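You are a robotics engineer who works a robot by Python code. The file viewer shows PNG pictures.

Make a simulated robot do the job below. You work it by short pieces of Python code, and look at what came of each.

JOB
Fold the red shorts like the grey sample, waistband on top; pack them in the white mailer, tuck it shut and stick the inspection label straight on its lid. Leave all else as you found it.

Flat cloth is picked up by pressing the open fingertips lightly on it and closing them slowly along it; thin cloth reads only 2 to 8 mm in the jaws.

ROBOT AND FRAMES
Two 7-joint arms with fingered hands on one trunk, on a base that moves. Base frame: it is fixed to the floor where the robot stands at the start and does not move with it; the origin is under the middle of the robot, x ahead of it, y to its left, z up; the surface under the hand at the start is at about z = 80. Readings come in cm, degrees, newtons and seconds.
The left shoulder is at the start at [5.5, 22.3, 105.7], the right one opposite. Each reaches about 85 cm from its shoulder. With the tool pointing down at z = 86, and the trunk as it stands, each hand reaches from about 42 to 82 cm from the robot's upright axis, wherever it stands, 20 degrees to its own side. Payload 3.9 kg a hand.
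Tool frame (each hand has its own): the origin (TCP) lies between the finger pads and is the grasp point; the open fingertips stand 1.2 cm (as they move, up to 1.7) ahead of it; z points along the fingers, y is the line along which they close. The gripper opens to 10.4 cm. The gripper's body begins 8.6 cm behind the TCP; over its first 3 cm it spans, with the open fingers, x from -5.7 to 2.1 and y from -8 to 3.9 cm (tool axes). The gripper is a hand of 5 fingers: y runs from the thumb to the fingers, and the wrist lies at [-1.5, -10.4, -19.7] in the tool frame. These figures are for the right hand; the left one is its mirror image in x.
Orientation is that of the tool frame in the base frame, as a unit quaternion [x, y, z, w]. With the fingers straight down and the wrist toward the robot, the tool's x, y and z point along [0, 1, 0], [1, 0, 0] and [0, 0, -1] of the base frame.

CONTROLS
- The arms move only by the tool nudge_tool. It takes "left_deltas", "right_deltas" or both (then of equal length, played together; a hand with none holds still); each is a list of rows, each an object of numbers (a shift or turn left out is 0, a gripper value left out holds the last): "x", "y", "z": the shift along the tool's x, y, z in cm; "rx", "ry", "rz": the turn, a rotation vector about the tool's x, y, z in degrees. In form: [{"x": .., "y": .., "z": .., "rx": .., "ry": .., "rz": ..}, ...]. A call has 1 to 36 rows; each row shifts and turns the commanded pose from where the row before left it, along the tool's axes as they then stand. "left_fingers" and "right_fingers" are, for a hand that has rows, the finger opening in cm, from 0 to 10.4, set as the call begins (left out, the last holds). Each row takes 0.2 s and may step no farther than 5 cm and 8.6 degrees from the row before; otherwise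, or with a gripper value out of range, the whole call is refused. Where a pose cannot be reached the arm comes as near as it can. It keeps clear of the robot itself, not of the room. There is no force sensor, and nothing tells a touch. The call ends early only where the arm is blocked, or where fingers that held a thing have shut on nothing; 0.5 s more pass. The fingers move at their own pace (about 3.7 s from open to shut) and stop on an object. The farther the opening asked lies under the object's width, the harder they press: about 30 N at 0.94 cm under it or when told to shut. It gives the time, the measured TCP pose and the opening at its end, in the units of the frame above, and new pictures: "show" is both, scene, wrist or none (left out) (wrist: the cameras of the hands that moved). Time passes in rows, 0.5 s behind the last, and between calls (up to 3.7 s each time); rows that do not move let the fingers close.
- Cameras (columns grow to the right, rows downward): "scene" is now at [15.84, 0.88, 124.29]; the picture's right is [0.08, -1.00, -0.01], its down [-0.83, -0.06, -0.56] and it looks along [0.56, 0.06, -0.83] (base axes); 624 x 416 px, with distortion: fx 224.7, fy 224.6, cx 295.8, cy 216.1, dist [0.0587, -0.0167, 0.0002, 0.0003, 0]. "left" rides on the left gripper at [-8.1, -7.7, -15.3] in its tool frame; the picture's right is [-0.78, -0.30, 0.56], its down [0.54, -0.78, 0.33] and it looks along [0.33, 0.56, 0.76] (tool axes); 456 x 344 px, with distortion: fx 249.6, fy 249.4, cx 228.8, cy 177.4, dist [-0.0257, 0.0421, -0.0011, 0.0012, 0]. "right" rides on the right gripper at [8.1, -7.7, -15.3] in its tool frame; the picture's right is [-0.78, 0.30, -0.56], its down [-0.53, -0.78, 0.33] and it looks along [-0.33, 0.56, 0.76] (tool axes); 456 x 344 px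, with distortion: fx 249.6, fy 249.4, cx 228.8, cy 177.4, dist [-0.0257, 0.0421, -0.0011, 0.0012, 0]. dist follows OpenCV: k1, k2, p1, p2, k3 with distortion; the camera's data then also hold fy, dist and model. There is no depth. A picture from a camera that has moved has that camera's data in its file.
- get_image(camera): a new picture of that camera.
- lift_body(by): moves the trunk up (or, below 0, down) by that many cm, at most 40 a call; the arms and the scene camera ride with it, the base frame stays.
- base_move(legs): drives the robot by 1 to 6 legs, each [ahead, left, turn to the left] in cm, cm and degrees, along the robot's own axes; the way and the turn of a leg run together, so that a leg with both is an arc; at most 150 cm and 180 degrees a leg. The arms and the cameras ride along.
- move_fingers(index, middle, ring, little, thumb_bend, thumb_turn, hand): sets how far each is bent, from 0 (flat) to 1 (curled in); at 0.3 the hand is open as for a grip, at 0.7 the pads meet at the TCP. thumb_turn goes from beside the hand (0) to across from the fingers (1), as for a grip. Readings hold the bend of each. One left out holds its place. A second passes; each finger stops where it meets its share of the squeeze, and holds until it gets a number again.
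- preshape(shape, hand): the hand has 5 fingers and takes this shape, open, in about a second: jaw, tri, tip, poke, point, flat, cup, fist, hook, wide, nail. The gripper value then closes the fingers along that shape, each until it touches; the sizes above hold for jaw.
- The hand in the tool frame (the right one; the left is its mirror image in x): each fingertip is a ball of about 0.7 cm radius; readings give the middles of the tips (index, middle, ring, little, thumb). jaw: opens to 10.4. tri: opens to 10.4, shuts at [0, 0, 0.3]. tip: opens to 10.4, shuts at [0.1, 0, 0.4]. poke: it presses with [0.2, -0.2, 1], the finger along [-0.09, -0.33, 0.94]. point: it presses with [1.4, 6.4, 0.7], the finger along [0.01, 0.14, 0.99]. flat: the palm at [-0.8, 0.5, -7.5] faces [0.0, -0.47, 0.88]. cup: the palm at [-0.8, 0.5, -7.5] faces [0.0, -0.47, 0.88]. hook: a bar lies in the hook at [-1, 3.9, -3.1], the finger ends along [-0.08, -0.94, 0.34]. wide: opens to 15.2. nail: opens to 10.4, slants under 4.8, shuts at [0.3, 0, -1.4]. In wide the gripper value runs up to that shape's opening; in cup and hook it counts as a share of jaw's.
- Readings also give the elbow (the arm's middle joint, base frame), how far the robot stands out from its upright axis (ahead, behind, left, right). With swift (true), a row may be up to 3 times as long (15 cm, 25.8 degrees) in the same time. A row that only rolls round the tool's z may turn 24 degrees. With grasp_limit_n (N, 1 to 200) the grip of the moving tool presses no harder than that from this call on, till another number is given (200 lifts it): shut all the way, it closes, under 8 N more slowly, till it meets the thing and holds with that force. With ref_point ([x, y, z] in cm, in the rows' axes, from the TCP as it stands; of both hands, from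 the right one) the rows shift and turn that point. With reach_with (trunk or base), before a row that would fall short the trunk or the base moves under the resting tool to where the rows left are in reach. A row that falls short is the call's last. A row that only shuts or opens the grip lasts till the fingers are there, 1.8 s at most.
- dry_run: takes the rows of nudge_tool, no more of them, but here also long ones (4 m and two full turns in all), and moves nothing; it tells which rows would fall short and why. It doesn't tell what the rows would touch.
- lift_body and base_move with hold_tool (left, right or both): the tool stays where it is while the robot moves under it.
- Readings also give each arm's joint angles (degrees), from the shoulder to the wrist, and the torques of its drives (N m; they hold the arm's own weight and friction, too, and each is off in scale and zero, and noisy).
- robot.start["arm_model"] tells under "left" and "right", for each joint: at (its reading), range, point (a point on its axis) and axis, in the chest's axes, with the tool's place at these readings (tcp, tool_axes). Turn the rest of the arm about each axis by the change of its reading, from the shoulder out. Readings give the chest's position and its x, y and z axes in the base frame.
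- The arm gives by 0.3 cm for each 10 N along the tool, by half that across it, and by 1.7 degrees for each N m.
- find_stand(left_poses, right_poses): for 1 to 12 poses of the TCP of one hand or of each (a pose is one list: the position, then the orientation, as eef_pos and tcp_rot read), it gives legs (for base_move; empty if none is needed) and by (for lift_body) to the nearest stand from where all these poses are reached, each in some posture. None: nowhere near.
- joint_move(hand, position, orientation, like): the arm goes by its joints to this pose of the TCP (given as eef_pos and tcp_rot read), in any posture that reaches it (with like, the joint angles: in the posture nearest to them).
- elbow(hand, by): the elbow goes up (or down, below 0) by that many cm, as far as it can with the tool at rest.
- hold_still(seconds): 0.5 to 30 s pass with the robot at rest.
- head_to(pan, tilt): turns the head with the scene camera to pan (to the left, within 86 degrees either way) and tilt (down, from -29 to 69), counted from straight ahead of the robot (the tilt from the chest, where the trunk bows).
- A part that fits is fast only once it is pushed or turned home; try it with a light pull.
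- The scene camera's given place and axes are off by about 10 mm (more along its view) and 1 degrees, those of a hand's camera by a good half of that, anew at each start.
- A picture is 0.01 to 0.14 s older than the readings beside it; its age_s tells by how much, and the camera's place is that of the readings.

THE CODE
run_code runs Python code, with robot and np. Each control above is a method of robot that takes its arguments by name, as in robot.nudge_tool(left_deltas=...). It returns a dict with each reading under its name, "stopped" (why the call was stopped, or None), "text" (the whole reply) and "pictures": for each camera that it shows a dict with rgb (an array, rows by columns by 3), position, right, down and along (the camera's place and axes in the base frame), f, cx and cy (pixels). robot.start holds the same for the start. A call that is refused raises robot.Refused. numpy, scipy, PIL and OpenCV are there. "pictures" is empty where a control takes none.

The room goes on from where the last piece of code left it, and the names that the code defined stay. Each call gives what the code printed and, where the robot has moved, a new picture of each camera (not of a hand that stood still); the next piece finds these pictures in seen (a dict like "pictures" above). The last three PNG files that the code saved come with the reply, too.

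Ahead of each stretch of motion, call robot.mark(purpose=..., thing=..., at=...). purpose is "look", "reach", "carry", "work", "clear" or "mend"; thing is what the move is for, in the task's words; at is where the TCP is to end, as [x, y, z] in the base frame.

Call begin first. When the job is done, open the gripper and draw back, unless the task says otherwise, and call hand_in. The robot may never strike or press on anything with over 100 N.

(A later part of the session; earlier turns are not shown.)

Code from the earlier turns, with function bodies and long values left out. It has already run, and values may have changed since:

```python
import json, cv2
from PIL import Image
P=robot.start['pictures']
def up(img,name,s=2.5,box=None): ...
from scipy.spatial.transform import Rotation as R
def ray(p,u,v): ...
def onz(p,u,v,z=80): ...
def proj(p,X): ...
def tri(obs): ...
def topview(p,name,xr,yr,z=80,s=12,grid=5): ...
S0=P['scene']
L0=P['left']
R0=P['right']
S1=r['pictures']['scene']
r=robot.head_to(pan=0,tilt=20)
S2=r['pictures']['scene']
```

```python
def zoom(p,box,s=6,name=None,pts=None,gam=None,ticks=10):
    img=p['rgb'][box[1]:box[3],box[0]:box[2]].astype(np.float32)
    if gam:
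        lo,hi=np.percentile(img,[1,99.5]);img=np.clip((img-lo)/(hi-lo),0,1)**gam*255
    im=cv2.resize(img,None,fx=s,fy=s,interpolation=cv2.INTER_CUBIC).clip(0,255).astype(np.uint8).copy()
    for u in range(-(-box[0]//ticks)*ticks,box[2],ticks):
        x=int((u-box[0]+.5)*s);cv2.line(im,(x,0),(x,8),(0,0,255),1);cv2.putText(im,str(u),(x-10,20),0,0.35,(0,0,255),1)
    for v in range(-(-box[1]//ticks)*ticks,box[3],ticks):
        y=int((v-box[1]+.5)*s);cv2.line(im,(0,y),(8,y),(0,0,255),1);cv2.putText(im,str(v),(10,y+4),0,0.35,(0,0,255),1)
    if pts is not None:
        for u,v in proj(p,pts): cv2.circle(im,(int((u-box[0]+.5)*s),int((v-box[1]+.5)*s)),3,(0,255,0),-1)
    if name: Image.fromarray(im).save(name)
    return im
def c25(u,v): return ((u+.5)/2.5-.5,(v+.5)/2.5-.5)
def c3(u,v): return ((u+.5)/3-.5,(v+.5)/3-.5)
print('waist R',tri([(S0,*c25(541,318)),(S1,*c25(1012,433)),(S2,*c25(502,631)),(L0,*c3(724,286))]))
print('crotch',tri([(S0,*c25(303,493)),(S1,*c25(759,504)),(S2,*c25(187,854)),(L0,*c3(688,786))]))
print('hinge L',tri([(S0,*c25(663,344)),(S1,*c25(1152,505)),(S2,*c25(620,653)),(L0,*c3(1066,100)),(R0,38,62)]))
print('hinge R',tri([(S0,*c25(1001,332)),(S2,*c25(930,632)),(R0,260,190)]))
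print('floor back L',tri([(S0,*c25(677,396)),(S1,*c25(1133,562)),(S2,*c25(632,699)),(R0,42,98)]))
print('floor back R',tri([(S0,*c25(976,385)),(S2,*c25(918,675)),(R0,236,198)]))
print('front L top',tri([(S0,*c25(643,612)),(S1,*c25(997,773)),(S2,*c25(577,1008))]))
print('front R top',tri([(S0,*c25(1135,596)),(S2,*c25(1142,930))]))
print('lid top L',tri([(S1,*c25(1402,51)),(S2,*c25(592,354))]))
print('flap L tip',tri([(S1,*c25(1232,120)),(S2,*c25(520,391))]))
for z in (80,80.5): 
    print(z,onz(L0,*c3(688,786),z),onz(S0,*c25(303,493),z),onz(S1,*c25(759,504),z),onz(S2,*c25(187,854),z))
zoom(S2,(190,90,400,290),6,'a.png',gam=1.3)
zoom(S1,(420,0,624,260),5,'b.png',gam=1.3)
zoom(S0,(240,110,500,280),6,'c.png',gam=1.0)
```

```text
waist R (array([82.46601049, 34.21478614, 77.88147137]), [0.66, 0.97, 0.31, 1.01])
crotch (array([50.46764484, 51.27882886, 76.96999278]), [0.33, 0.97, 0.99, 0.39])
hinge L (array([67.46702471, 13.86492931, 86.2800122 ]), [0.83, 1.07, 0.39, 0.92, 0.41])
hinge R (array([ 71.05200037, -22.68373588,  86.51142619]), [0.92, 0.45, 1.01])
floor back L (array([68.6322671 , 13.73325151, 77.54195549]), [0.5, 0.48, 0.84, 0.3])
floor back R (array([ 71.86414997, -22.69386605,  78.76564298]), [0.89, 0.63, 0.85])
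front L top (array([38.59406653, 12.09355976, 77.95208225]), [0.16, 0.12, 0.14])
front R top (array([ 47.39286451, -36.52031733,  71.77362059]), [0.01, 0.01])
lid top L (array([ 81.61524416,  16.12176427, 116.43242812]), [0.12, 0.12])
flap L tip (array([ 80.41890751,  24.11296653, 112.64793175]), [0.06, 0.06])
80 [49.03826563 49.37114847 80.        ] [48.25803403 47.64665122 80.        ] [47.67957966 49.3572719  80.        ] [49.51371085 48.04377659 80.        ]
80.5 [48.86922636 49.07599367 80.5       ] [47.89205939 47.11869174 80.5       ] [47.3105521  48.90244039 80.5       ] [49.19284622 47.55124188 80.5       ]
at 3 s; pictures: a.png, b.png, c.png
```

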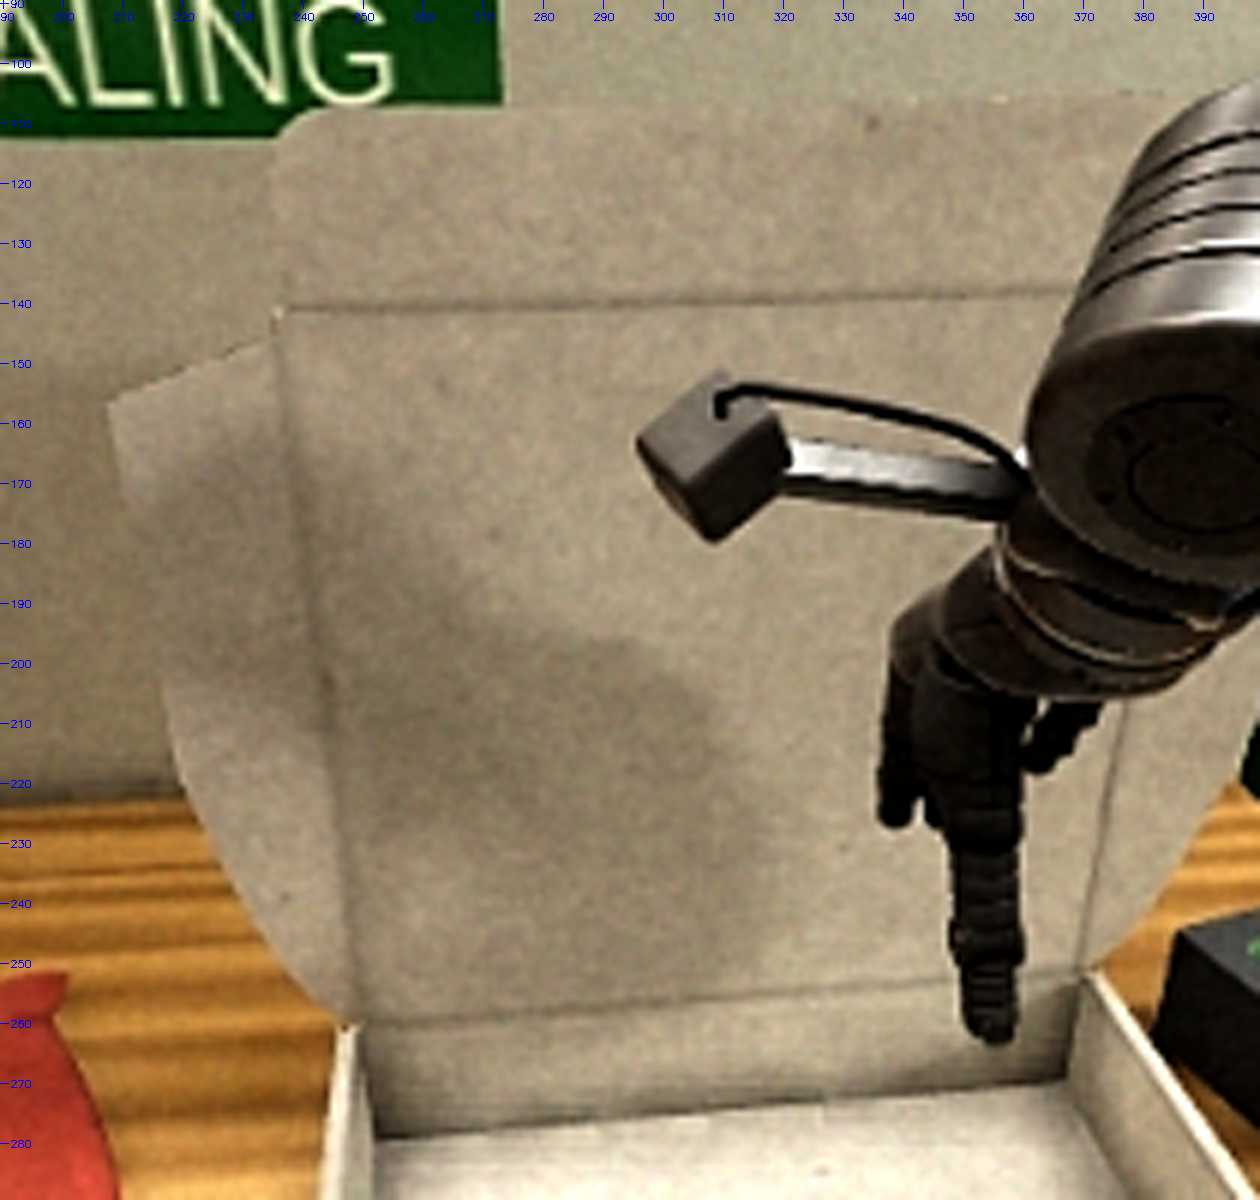

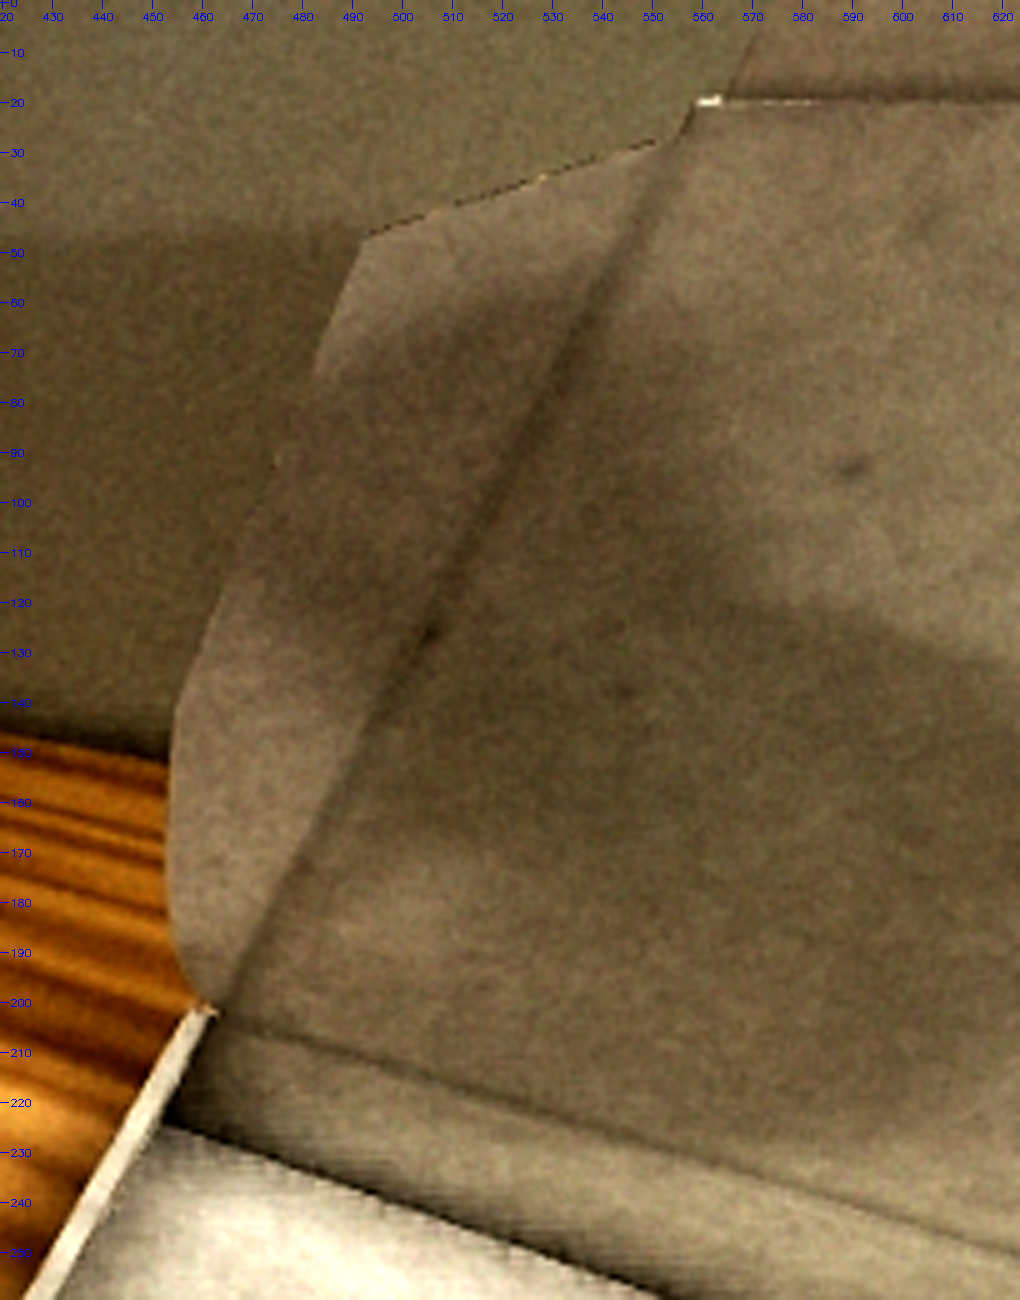

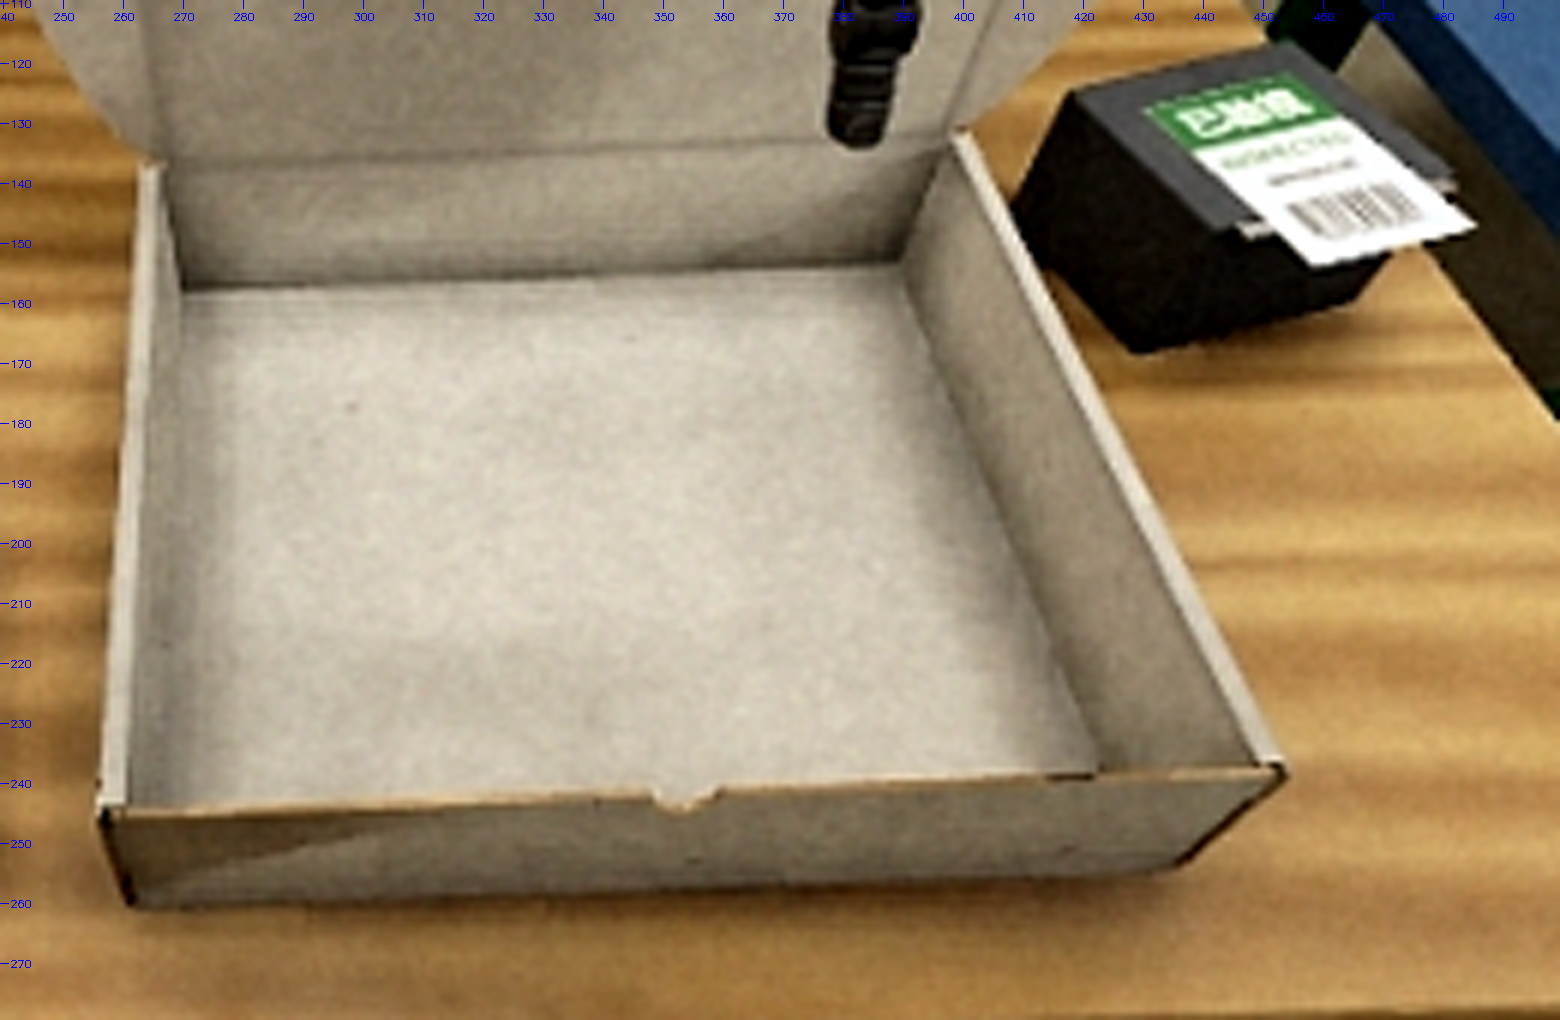

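```python
import time
from scipy.spatial.transform import Slerp
from scipy.optimize import least_squares
AM=robot.start['arm_model']
def fk(h,q):
    m=AM[h];Rm=np.eye(3);t=np.zeros(3);pts=[]
    for i in range(7):
        p=np.array(m['point'][i]);a=np.array(m['axis'][i]);a=a/np.linalg.norm(a)
        pts.append(Rm@p+t)
        Ri=R.from_rotvec(a*np.radians(q[i]-m['at'][i])).as_matrix()
        t=Rm@(p-Ri@p)+t;Rm=Rm@Ri
    return Rm@np.array(m['tcp'])+t, Rm@np.array(m['tool_axes']).T, np.array(pts)
st=robot.start
C=np.array(st['chest axes']).T;cp=np.array(st['chest position'])
for h in('left','right'):
    p,Rm,pts=fk(h,st[h+'_joint angles']);print(C@p+cp,st[h+'_eef_pos'],(C@pts.T).T+cp)
ST={k:v for k,v in r.items() if k!='pictures'}
print(r['text'])
d=robot.dry_run(left_deltas=[{'z':22}],right_deltas=[{'y':-10}])
print(d)
```

```text
[ 43.71361835  34.80083948 103.2830892 ] [43.88, 34.88, 103.1] [[  5.550328    15.359684   105.68088   ]
 [  5.55192753  22.309695   105.68310722]
 [  8.21164453  31.74924701 105.08117205]
 [ 15.92463621  53.43957575 104.95601952]
 [ 22.28273116  48.96906411 111.06393252]
 [ 33.20767604  36.26708149 122.97678434]
 [ 36.54017686  36.27822127 118.59744705]]
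[ 53.10874743 -10.64415109 104.62064508] [53.32, -10.57, 104.52] [[  5.545525   -15.350349   105.685048  ]
 [  5.553795   -22.300361   105.681221  ]
 [ 13.49130986 -27.69316271 107.76429903]
 [ 32.91952949 -38.67470666 113.41036474]
 [ 37.25407499 -30.69279758 117.31119205]
 [ 42.69977866 -12.16396466 124.36439763]
 [ 45.99547044 -12.15734807 119.9671086 ]]
time_s: 3.1
left_eef_pos: [43.89, 34.88, 103.06]
left_tcp_rot: [0.708, 0.706, 0.0, 0.0]
left_gripper_width: 10.36
left_shape: jaw
left_bend: [0.3, 0.3, 0.3, 0.3, 0.3, 0.97]
left_fingertips: [[-0.58, 5.75, 0.27], [1.03, 5.97, 0.44], [2.89, 5.97, 0.01], [4.29, 5.67, -1.91], [0.0, -5.97, 0.21]]
left_joint angles: [86.4, 73.9, -38.8, 119.0, 80.5, -98.0, 38.4]
left_joint torques: [6.53, 3.67, 6.2, -1.86, -0.38, 0.6, 0.18]
left_elbow: [15.9, 53.4, 104.9]
right_eef_pos: [53.33, -10.57, 104.51]
right_tcp_rot: [0.708, 0.706, -0.001, -0.001]
right_gripper_width: 10.36
right_shape: jaw
right_bend: [0.3, 0.3, 0.3, 0.3, 0.3, 0.97]
right_fingertips: [[0.61, 5.81, 0.28], [-1.06, 5.88, 0.4], [-2.82, 5.9, -0.01], [-4.32, 5.66, -1.92], [0.07, -5.84, 0.17]]
right_joint angles: [113.8, 33.3, -74.3, 101.9, -107.5, 96.6, -114.9]
right_joint torques: [18.91, 1.12, 7.33, -2.15, -0.78, -0.36, 0.02]
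right_elbow: [32.9, -38.69, 113.4]
trunk travel left (down, up): [-18.0, 21.1]
robot x, y, heading: [-0.17, 0.56, 0.2]
stands out: [61.0, 42.0, 61.0, 46.0]
chest position: [1.77, 0.12, 106.25]
chest axes: [[0.9871, -0.0001, -0.1601], [0.0, 1.0, -0.0011], [0.1601, 0.0011, 0.9871]]
head pan, tilt: [-0.1, 20.0]
{'stopped': None, 'text': 'every row is in reach\nleft fingertips at the last pose, as now bent (base frame): [[49.6, 34.2, 81.0], [49.7, 35.9, 80.9], [49.8, 37.6, 81.3], [49.5, 39.1, 83.2], [37.9, 34.8, 81.0]]\nright fingertips at the last pose, as now bent (base frame): [[49.0, -10.1, 104.3], [49.1, -11.8, 104.2], [49.1, -13.5, 104.6], [48.9, -15.0, 106.5], [37.3, -10.6, 104.4]]', 'every row is in reach': '', 'left fingertips at the last pose, as now bent (base frame)': [[49.6, 34.2, 81.0], [49.7, 35.9, 80.9], [49.8, 37.6, 81.3], [49.5, 39.1, 83.2], [37.9, 34.8, 81.0]], 'right fingertips at the last pose, as now bent (base frame)': [[49.0, -10.1, 104.3], [49.1, -11.8, 104.2], [49.1, -13.5, 104.6], [48.9, -15.0, 106.5], [37.3, -10.6, 104.4]], 'pictures': {}}
at 3 s; pictures: scene
```

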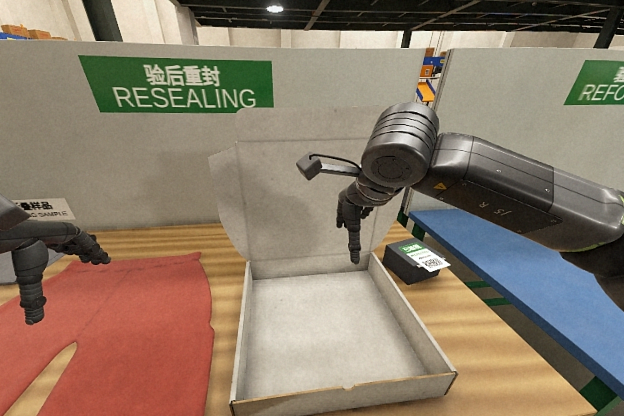

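```python
def pose(h,s=None):
    s=s or ST
    return np.array(s[h+'_eef_pos'],float),R.from_quat(s[h+'_tcp_rot'])
def tips(h,s=None):
    s=s or ST
    p,q=pose(h,s);return p+q.apply(np.array(s[h+'_fingertips']))
T=np.vstack([tips('left'),tips('right')])
ims=[zoom(S0,(40,90,140,180),6,pts=T,gam=0.6),zoom(S0,(340,60,440,150),6,pts=T,gam=0.6)]
ims2=[zoom(S1,(275,110,375,200),6,pts=T,gam=0.6),zoom(S2,(305,185,405,275),6,pts=T,gam=0.6)]
Image.fromarray(np.vstack([np.hstack(ims),np.hstack(ims2)])).save('a.png')
zoom(S2,(0,230,130,335),6,'b.png',pts=T,gam=0.6)
Image.fromarray(np.hstack([zoom(L0,(150,130,300,344),5,pts=T[:5],gam=0.6),zoom(R0,(160,130,310,344),5,pts=T[5:],gam=0.6)])).save('c.png')
for n,p in (('S0',S0),('S1',S1),('S2',S2),('L0',L0),('R0',R0)): print(n,proj(p,T[[0,4,5,9]]).round(1).tolist())
```

```text
S0 [[112.7, 108.0], [62.4, 155.5], [379.4, 79.5], [392.4, 118.7]]
S1 [[349.8, 143.9], [307.4, 168.0], [728.9, 209.8], [733.4, 278.8]]
S2 [[96.6, 258.1], [19.0, 318.6], [343.4, 222.5], [359.8, 258.1]]
L0 [[215.1, 162.5], [257.6, 307.3], [7110.3, -7507.6], [542252.6, -394536.9]]
R0 [[-5346816.5, -2467110.3], [1464327.9, 295335.9], [242.7, 162.8], [200.6, 306.1]]
at 3 s; pictures: a.png, b.png, c.png
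```

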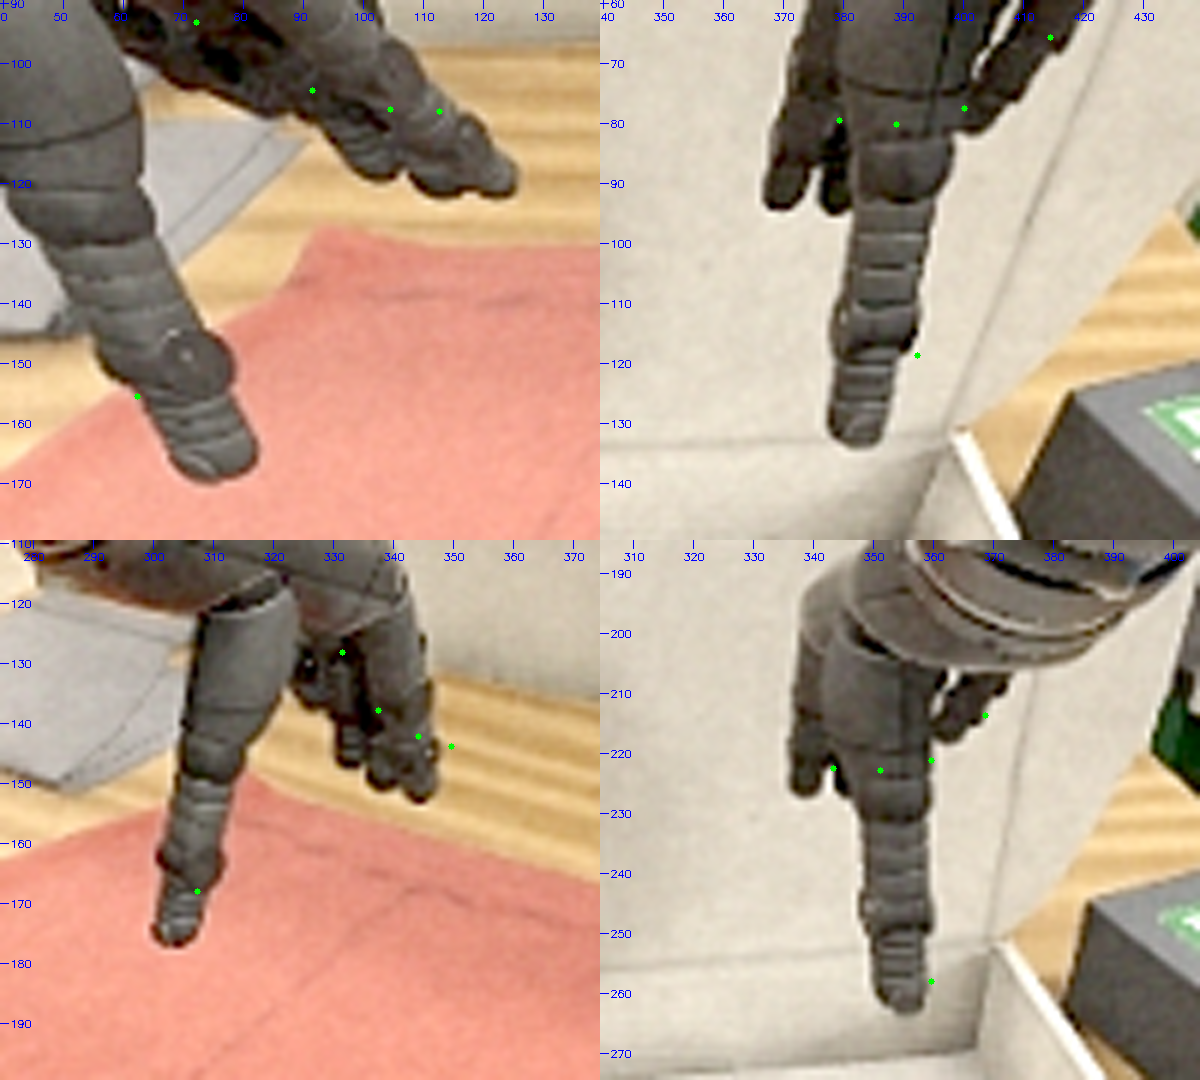

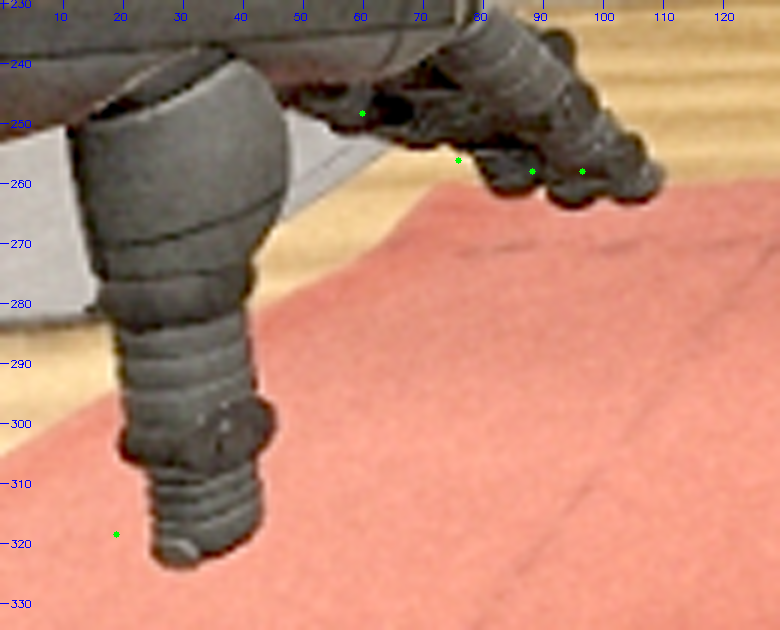

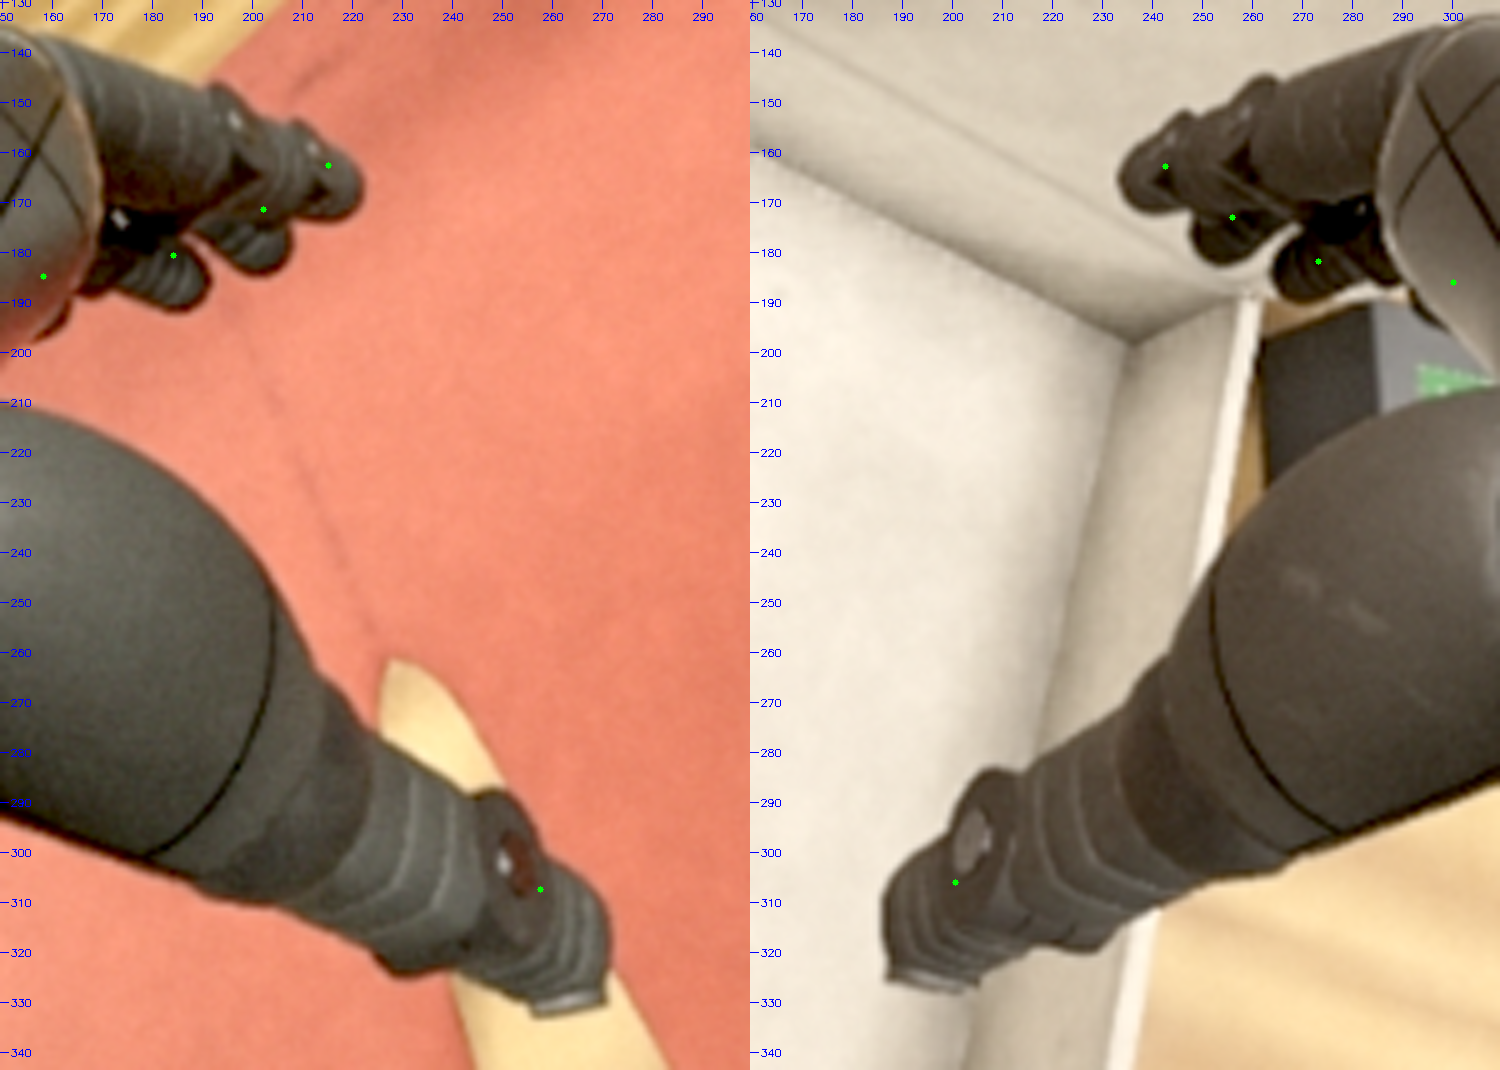

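```python
CAL={'scene':np.zeros(6),'left':np.zeros(6),'right':np.zeros(6)}
def corr(p,cam,c=None):
    c=CAL[cam] if c is None else c
    A=np.array([p['right'],p['down'],p['along']],float).T
    U,_,Vt=np.linalg.svd(A);A=U@Vt
    q=dict(p);q['position']=np.array(p['position'],float)+A@c[:3]
    B=A@R.from_rotvec(np.radians(c[3:])).as_matrix()
    q['right'],q['down'],q['along']=B.T
    return q
V={'S0':(S0,'scene'),'S1':(S1,'scene'),'S2':(S2,'scene'),'L0':(L0,'left'),'R0':(R0,'right')}
KN=[('S0',T[0],(121.5,118),1.2),('S0',T[4],(75,163),2),('S0',T[5],(370.5,90.5),1),('S0',T[6],(379,91),1),('S0',T[9],(382.5,129),1.2),
('S1',T[0],(344,150),1),('S1',T[4],(303.8,173),1.2),('S2',T[0],(105,259),1.2),('S2',T[4],(33,317),2),('S2',T[5],(338.7,224.3),1),('S2',T[9],(354.3,259),1.2),
('L0',T[0],(215,166.5),1.5),('L0',T[1],(201,177),1.5),('L0',T[2],(184,185),1.5),('L0',T[4],(260,318),4),
('R0',T[5],(240.5,165),1.5),('R0',T[6],(255,175.5),1.5),('R0',T[7],(271,183),1.5),('R0',T[9],(197,314),4)]
UN={'waistR':[('S0',c25(541,318)),('S1',c25(1012,433)),('S2',c25(502,631)),('L0',c3(724,286))],
'crotch':[('S0',c25(303,493)),('S1',c25(759,504)),('S2',c25(187,854)),('L0',c3(688,786))],
'kink':[('S0',c25(584,485)),('S1',c25(981,600)),('S2',c25(525,806)),('L0',c3(1118,465))],
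'hingeL':[('S0',(264.5,137)),('S1',(460,201.5)),('S2',(247.5,260.7)),('L0',c3(1063,102)),('R0',(36,62))],
'hingeR':[('S0',(399.7,131.5)),('S2',(371.7,252)),('R0',(259.5,189))],
'floorBL':[('S0',(270,158)),('S1',(452,224)),('S2',(252,279)),('R0',(41.5,97.5)),('L0',c3(1160,141))],
'floorBR':[('S0',(389.8,153)),('S2',(367,269.3)),('R0',(236,198.3))],
'frontLtop':[('S0',(256.5,244.3)),('S1',c25(997,773)),('S2',c25(577,1008))],
'frontRtop':[('S0',(453.8,238)),('S2',c25(1142,930))],
'frontLbot':[('S0',(261,260.5)),('S1',c25(982,812))],
'frontRbot':[('S0',(436,254)),('S2',c25(1112,989))],
'hemRo':[('S0',c25(590,648)),('S1',c25(919,759))],
'hemRi':[('S0',c25(256,665)),('S1',c25(682,608))],
'hemLi':[('S0',c25(171,668)),('S1',c25(641,582))],
'lidL':[('S1',(559.5,19.7)),('S2',(235.5,141.5))],
'flapL':[('S1',(492,47)),('S2',(207.5,157))],
'spot':[('S0',(298,177.3)),('S1',c25(1178,660)),('S2',c25(702,750))],
}
PL={'crotch':0.2,'kink':0.2,'floorBL':0.3,'floorBR':0.3,'frontLbot':0,'frontRbot':0,'hemRo':0.2,'hemRi':0.2,'hemLi':0.2,'spot':0.3}
def BA(zprior=(80,1.5),verbose=True):
    names=list(UN);X0=[tri([(corr(V[v][0],V[v][1]),*uv) for v,uv in UN[n]])[0] for n in names]
    cams=['scene','left','right']
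    def res(x,det=False):
        cal={c:x[6*i:6*i+6] for i,c in enumerate(cams)};zt=x[18]
        CV={k:corr(p,c,cal[c]) for k,(p,c) in V.items()}
        out=[];lab=[]
        for v,X,uv,s in KN: out+=list((proj(CV[v],X)[0]-uv)/s);lab+=[('k',v,uv)]*2
        for i,n in enumerate(names):
            X=x[19+3*i:22+3*i]
            for v,uv in UN[n]: out+=list((proj(CV[v],X)[0]-uv)/0.7);lab+=[(n,v)]*2
            if n in PL: out.append((X[2]-zt-PL[n])/0.15);lab.append((n,'z'))
        for c,k in zip(cams,(1,.55,.55)):
            out+=list(cal[c]/(k*np.array([.7,.7,1.2,.8,.8,.8])));lab+=[c]*6
        out.append((zt-zprior[0])/zprior[1]);lab.append('zt')
        return (np.array(out),lab) if det else np.array(out)
    x0=np.concatenate([CAL[c] for c in cams]+[[zprior[0]]]+X0)
    s=least_squares(res,x0,loss='soft_l1')
    for i,c in enumerate(cams): CAL[c]=s.x[6*i:6*i+6].copy()
    o,lab=res(s.x,True)
    pts={n:s.x[19+3*i:22+3*i] for i,n in enumerate(names)}
    if verbose:
        cov=np.linalg.inv(s.jac.T@s.jac)
        print('rms',np.sqrt((o**2).mean()).round(2),'zt',s.x[18].round(2),'+-',np.sqrt(cov[18,18]).round(2));print({c:CAL[c].round(2).tolist() for c in cams})
        print([(l,round(e,1)) for l,e in zip(lab,o) if abs(e)>2.2])
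    return pts,s.x[18]
PT,ZT=BA()
for n in PT: print(n,PT[n].round(1))
```

```text
rms 2.68 zt 79.96 +- 0.38
{'scene': [0.33, -0.12, -2.27, 0.54, 0.18, 0.37], 'left': [0.1, -0.5, 0.51, -0.31, -0.3, 0.13], 'right': [0.15, -0.23, 0.22, -0.12, 0.13, 0.07]}
[(('crotch', 'S1'), np.float64(2.5)), (('floorBL', 'R0'), np.float64(2.5)), (('floorBL', 'L0'), np.float64(-22.1)), (('floorBL', 'L0'), np.float64(20.5)), (('spot', 'S1'), np.float64(14.4))]
waistR [82.1 33.7 79.5]
crotch [49.4 49.3 80.1]
kink [53.2 21.  79.9]
hingeL [67.9 13.6 86.8]
hingeR [ 71.3 -23.4  87.4]
floorBL [67.  12.5 80.6]
floorBR [ 71.3 -23.1  80.3]
frontLtop [34.   9.9 87.6]
frontRtop [ 38.9 -28.2  86.4]
frontLbot [34.3 10.  80. ]
frontRbot [ 38.3 -27.7  80. ]
hemRo [34.3 15.7 80.2]
hemRi [31.  43.6 80.2]
hemLi [30.3 50.4 80.2]
lidL [ 68.3  12.8 120.3]
flapL [ 67.4  19.2 117.2]
spot [59.3  3.9 80.2]
at 3 s; pictures: none, as the robot has not moved
```

```python
UN['floorBL']=UN['floorBL'][:4];UN['spot']=[UN['spot'][0],UN['spot'][2]]
PT,ZT=BA()
for n in PT: print(n,PT[n].round(1))
cS0,cS1,cS2=[corr(p,'scene') for p in (S0,S1,S2)]
a=onz(cS0,*c25(1431,689),ZT);b=onz(cS0,*c25(0,751),ZT);c=onz(cS1,*c25(470,517),ZT)
print(a,b,c,np.degrees(np.arctan2(a[0]-b[0],b[1]-a[1])),np.degrees(np.arctan2(a[0]-c[0],c[1]-a[1])))
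print(onz(cS1,*c25(510,498),ZT+.2),onz(cS0,*c25(232,320),ZT+.5),onz(cS2,*c25(183,652),ZT+.5))
```

```text
rms 0.54 zt 79.85 +- 0.34
{'scene': [0.36, -0.02, -2.24, 0.67, 0.14, 0.38], 'left': [0.03, -0.41, 0.26, -0.05, -0.08, 0.29], 'right': [0.13, -0.18, 0.13, 0.03, 0.15, 0.03]}
[(('crotch', 'S1'), np.float64(2.7))]
waistR [81.3 33.2 80.3]
crotch [49.5 49.4 80.1]
kink [53.1 20.9 80. ]
hingeL [67.5 13.5 87.2]
hingeR [ 71.4 -23.4  87.3]
floorBL [67.4 12.9 80.1]
floorBR [ 71.5 -23.1  80.2]
frontLtop [34.2 10.  87.2]
frontRtop [ 39.2 -28.5  86. ]
frontLbot [34.4 10.1 79.9]
frontRbot [ 38.4 -27.8  79.9]
hemRo [34.4 15.7 80.1]
hemRi [31.1 43.7 80.1]
hemLi [30.3 50.5 80.1]
lidL [ 68.2  12.8 120.3]
flapL [ 67.3  19.2 117.2]
spot [59.7  3.8 80.2]
[ 35.84565514 -52.77940568  79.85417728] [23.04404094 59.50955873 79.85417728] [21.36816348 79.93219914 79.85417728] 6.503980684581151 6.225770205530338
[27.14445223 79.04171829 80.05417728] [77.43838371 73.15939777 80.35417728] [77.37008897 72.96075487 80.35417728]
at 3 s; pictures: none, as the robot has not moved
```

```python
TA=6.4
RT=R.from_euler('z',TA,degrees=True)
def W(u,v=None,z=None):
    p=np.array([u,v,z],float) if v is not None else np.array(u,float)
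    return RT.apply(p)
def UV(p): return RT.inv().apply(np.array(p,float))
Q0=R.from_matrix(np.array([[0,1,0],[1,0,0],[0,0,-1]],float).T)
def ori(yaw=0,pitch=0,roll=0):
    # table frame. yaw about vertical; pitch>0: fingers swing toward tool +y ; roll>0: fingers swing toward tool +x
    return RT*R.from_euler('z',yaw,degrees=True)*Q0*R.from_euler('y',roll,degrees=True)*R.from_euler('x',-pitch,degrees=True)
def PL7(p,q): return [float(x) for x in list(p)+list(q.as_quat())]
for n in PT: print(n,UV(PT[n]).round(1))
for name,far,near in (('Lfar','left','right'),('Rfar','right','left')):
  for yf,yn in ((0,0),(-30,60),(-45,90),(30,-60),(45,-45)):
    if (name=='Lfar')!=(yf<=0) and yf!=0: continue
    F=[PL7(W(80,61,81),ori(yf)),PL7(W(80,44,94),ori(yf)),PL7(W(80,28,82),ori(yf))]
    N=[PL7(W(39,72,81),ori(yn)),PL7(W(39,44,100),ori(yn)),PL7(W(39,17,82),ori(yn))]
    d=robot.find_stand(**{far+'_poses':F,near+'_poses':N})
    print(name,yf,yn,d['text'] if d else d)
```

```text
waistR [84.5 24.  80.3]
crotch [54.7 43.5 80.1]
kink [55.1 14.8 80. ]
hingeL [68.6  5.9 87.2]
hingeR [ 68.3 -31.2  87.3]
floorBL [68.5  5.3 80.1]
floorBR [ 68.5 -31.   80.2]
frontLtop [35.1  6.1 87.2]
frontRtop [ 35.8 -32.7  86. ]
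frontLbot [35.3  6.2 79.9]
frontRbot [ 35.1 -31.9  79.9]
hemRo [35.9 11.8 80.1]
hemRi [35.7 40.  80.1]
hemLi [35.8 46.8 80.1]
lidL [ 69.2   5.1 120.3]
flapL [ 69.   11.6 117.2]
spot [59.8 -2.9 80.2]
Lfar 0 0 legs: None
by: None
Lfar -30 60 legs: [[15.0, 60.0, 0.0], [0.0, 0.0, -30.0]]
by: 20.0
Lfar -45 90 legs: [[15.0, 52.5, 0.0], [0.0, 0.0, -15.0]]
by: 10.0
Rfar 0 0 legs: None
by: None
Rfar 30 -60 legs: [[7.5, 22.5, 0.0], [0.0, 0.0, 60.0]]
by: 0.0
Rfar 45 -45 legs: [[7.5, 22.5, 0.0], [0.0, 0.0, 60.0]]
by: 0.0
at 3 s; pictures: scene
```

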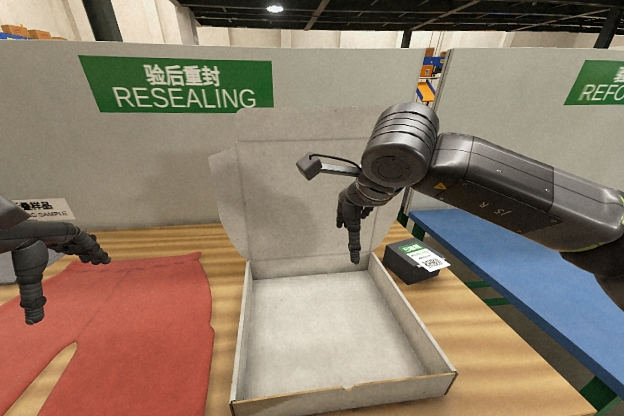

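```python
def rod(a,th):
    K=np.array([[0,-a[2],a[1]],[a[2],0,-a[0]],[-a[1],a[0],0]])
    return np.eye(3)+np.sin(th)*K+(1-np.cos(th))*K@K
MD={}
for h in ('left','right'):
    m=AM[h];ax=np.array(m['axis']);ax/=np.linalg.norm(ax,axis=1)[:,None]
    U,_,Vt=np.linalg.svd(np.array(m['tool_axes']).T)
    MD[h]=dict(p=np.array(m['point']),a=ax,at=np.array(m['at']),lo=np.array(m['range'])[:,0],hi=np.array(m['range'])[:,1],tcp=np.array(m['tcp']),Rt=U@Vt)
def fkj(h,q):
    m=MD[h];Rm=np.eye(3);t=np.zeros(3);P_=np.zeros((7,3));A_=np.zeros((7,3));dq=np.radians(q-m['at'])
    for i in range(7):
        p=m['p'][i];P_[i]=Rm@p+t;A_[i]=Rm@m['a'][i]
        Ri=rod(m['a'][i],dq[i]);t=Rm@(p-Ri@p)+t;Rm=Rm@Ri
    return Rm@m['tcp']+t,Rm@m['Rt'],P_,A_
def ik(h,p,Rm,q0,it=40,margin=3):
    m=MD[h];q=np.array(q0,float)
    for k in range(it):
        x,Rx,P_,A_=fkj(h,q)
        e=np.concatenate([p-x,20*R.from_matrix(Rm@Rx.T).as_rotvec()])
        n=np.linalg.norm(e)
        if n<0.03: break
        J=np.vstack([np.cross(A_,x-P_).T,20*A_.T])
        if n>8:e*=8/n
        w=np.ones(7)
        for _ in range(2):
            Jw=J*w;dq=np.degrees(w*(Jw.T@np.linalg.solve(Jw@Jw.T+1.0*np.eye(6),e)))
            bad=(q+dq<m['lo']+margin)|(q+dq>m['hi']-margin)
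            if not bad.any():break
            w[bad]=0.05
        q=np.clip(q+dq,m['lo']+margin,m['hi']-margin)
    return q,n
def segd(a,b,c,d):
    t=np.linspace(0,1,9)[:,None];X=a+(b-a)*t;e=d-c
    s=np.clip(((X-c)@e)/(e@e+1e-9),0,1)[:,None]
    return np.linalg.norm(X-(c+s*e),axis=1).min()
def caps(h,q):
    x,Rx,P_,_=fkj(h,q);sg=1 if h=='right' else -1
    f=lambda v:x+Rx@(np.array(v)*[sg,1,1])
    return [(P_[1],P_[3],6),(P_[3],P_[5],5.5),(P_[5],f([-1.5,-1,-10]),4.5),(f([-1.5,-1,-10]),f([-1.5,0,-2]),4),(f([8.1,-7.7,-16]),f([0,-8,-17]),2.5)]
def clear(ql,qr):
    a=caps('left',ql);b=caps('right',qr)
    aa=min(segd(x[0],x[1],y[0],y[1])-x[2]-y[2] for x in a for y in b)
    tor=min(segd(x[0],x[1],np.array([1,yy,-30.]),np.array([1,yy,22.]))-x[2]-11 for x in a[1:]+b[1:] for yy in(-5,5))
    return aa,tor
CH0=(np.array([1.94,-0.44,106.25]),R.from_euler('y',9.2,degrees=True))
def to_chest(p,q,stand,dz=0):
    # stand=(u,v,heading rel. table)
    Rb=RT*R.from_euler('z',stand[2],degrees=True);o=W(stand[0],stand[1],0)
    pb=Rb.inv().apply(p-o);qb=Rb.inv()*q
    return CH0[1].inv().apply(pb-CH0[0]-[0,0,dz]),(CH0[1].inv()*qb).as_matrix()
QS={'left':np.array(st['left_joint angles']),'right':np.array(st['right_joint angles'])}
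def solve(h,p,q,stand,dz=0,q0=None):
    pc,Rc=to_chest(p,q,stand,dz);return ik(h,pc,Rc,QS[h] if q0 is None else q0)
t0=time.time()
for h in('left','right'):
    sg=1 if h=='left' else -1
    for yaw in (0,-45*sg,-90*sg,45*sg):
        ok=[u for u in range(20,95,3) if solve(h,W(u,10*sg,81),ori(yaw),(0,0,0))[1]<0.1]
        print(h,yaw,ok)
print(time.time()-t0)
print('legs',UV(onz(cS0,92,340,0)),UV(onz(cS0,402,327,0)),'base nose',onz(cS0,298,341,25),onz(cS0,298,341,35),onz(cS0,225,414,30),onz(cS0,374,414,30))
```

```text
left 0 [41, 44, 47, 50, 53, 56, 59, 62, 65, 68, 71, 74, 77]
left -45 [38, 41, 44, 47, 50, 53, 56, 59, 62, 65, 68, 71, 74]
left -90 [29, 32, 35, 38, 41, 44, 47, 50, 53, 56, 59, 62, 65]
left 45 [32, 35, 38, 41, 44, 47, 50, 53, 56, 59, 62, 65, 68, 71, 74]
right 0 [38, 41, 44, 47, 50, 53, 56, 59, 62, 65, 68, 71, 74, 77]
right 45 [38, 41, 44, 47, 50, 53, 56, 59]
right 90 []
right -45 [32, 35, 38, 41, 44, 47, 50, 53, 56, 59, 62, 65, 68, 71, 74]
0.7941493988037109
legs [33.71968113 98.68481466  0.        ] [ 32.54966905 -53.01683134   0.        ] base nose [25.32904809  1.74243531 25.        ] [24.27166525  1.60954834 35.        ] [ 3.44400241 23.42412666 30.        ] [  7.05208726 -23.50061062  30.        ]
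at 3 s; pictures: none, as the robot has not moved
```

```python
QF=QS['right'].copy();QF[4]+=180;QF[5]*=-1;QF[6]+=180
def evalp(PLs,PRs,stand,dz=0,ql=None,qr=None):
    ql=QS['left'] if ql is None else ql;qr=QS['right'] if qr is None else qr
    w=[99,99,99]
    for (pl,ol),(pr,orr) in zip(PLs,PRs):
        ql,e1=solve('left',pl,ol,stand,dz,ql)
        if e1>.1:return None
        qr,e2=solve('right',pr,orr,stand,dz,qr)
        if e2>.1:return None
        a,t=clear(ql,qr)
        mg=min(np.min(np.minimum(q-MD[h]['lo'],MD[h]['hi']-q)) for h,q in(('left',ql),('right',qr)))
        w=[min(w[0],a),min(w[1],t),min(w[2],mg)]
    return np.round(w,1),ql.round(),qr.round()
t0=time.time();res=[]
for yf,yn in ((0,0),(0,45),(0,90),(-30,45)):
  for br,q0 in (('cur',QS['right']),('flip',QF)):
    if br=='cur' and yn>45: continue
    for hd in (-30,-15,0):
      for u0 in (2,6,10):
        for v0 in (50,60,70,80):
            e=evalp([(W(80.5,55,88),ori(yf)),(W(80.5,61.5,80.8),ori(yf)),(W(80.5,51,92),ori(yf))],[(W(39.5,65,88),ori(yn)),(W(39.5,72.5,80.8),ori(yn)),(W(39.5,55,98),ori(yn))],(u0,v0,hd),0,qr=q0)
            if e and e[0][0]>2 and e[0][1]>0: res.append((yf,yn,br,hd,u0,v0,e[0].tolist()))
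for x in res: print(x)
print(time.time()-t0)
```

```text
(0, 0, 'cur', -30, 10, 80, [6.9, 2.5, 5.9])
(0, 0, 'flip', -30, 10, 80, [6.9, 2.4, 5.8])
(0, 45, 'cur', -30, 2, 70, [5.7, 9.1, 6.9])
(0, 45, 'cur', -30, 6, 70, [6.7, 5.1, 12.1])
(0, 45, 'cur', -30, 10, 70, [7.2, 1.2, 15.6])
(0, 45, 'cur', -15, 10, 60, [2.2, 1.1, 9.9])
(0, 45, 'cur', -15, 10, 70, [9.1, 2.1, 4.6])
(0, 45, 'flip', -30, 2, 70, [5.7, 9.1, 19.5])
(0, 45, 'flip', -30, 6, 70, [6.7, 5.1, 20.9])
(0, 45, 'flip', -30, 10, 70, [7.2, 1.2, 15.6])
(0, 45, 'flip', -30, 10, 80, [13.6, 4.4, 12.7])
(0, 45, 'flip', -15, 10, 60, [2.2, 1.1, 9.9])
(0, 45, 'flip', -15, 10, 70, [9.1, 2.1, 4.6])
(0, 90, 'flip', -30, 2, 70, [5.8, 13.4, 17.2])
(0, 90, 'flip', -30, 6, 60, [3.9, 7.8, 4.1])
(0, 90, 'flip', -30, 6, 70, [7.6, 9.7, 20.4])
(0, 90, 'flip', -30, 10, 60, [4.5, 4.0, 5.9])
(0, 90, 'flip', -30, 10, 70, [8.7, 6.0, 22.0])
(0, 90, 'flip', -30, 10, 80, [12.5, 11.1, 19.8])
(0, 90, 'flip', -15, 6, 60, [3.5, 8.9, 19.5])
(0, 90, 'flip', -15, 10, 60, [4.8, 5.1, 19.9])
(0, 90, 'flip', -15, 10, 70, [8.6, 7.2, 15.0])
(0, 90, 'flip', 0, 10, 60, [3.7, 5.0, 7.4])
(-30, 45, 'cur', -30, 2, 70, [6.5, 9.1, 6.9])
(-30, 45, 'cur', -30, 6, 70, [7.3, 5.1, 12.1])
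(-30, 45, 'cur', -30, 10, 70, [7.6, 1.2, 15.6])
(-30, 45, 'cur', -15, 6, 60, [2.1, 5.0, 15.7])
(-30, 45, 'cur', -15, 10, 60, [2.6, 1.1, 9.9])
(-30, 45, 'cur', -15, 10, 70, [9.8, 2.1, 4.6])
(-30, 45, 'flip', -30, 2, 70, [6.5, 9.1, 19.5])
(-30, 45, 'flip', -30, 6, 70, [7.3, 5.1, 20.9])
(-30, 45, 'flip', -30, 10, 70, [7.6, 1.2, 15.6])
(-30, 45, 'flip', -30, 10, 80, [15.6, 4.4, 12.7])
(-30, 45, 'flip', -15, 6, 60, [2.1, 5.0, 15.7])
(-30, 45, 'flip', -15, 10, 60, [2.6, 1.1, 9.9])
(-30, 45, 'flip', -15, 10, 70, [9.8, 2.1, 4.6])
3.160834789276123
at 3 s; pictures: none, as the robot has not moved
```

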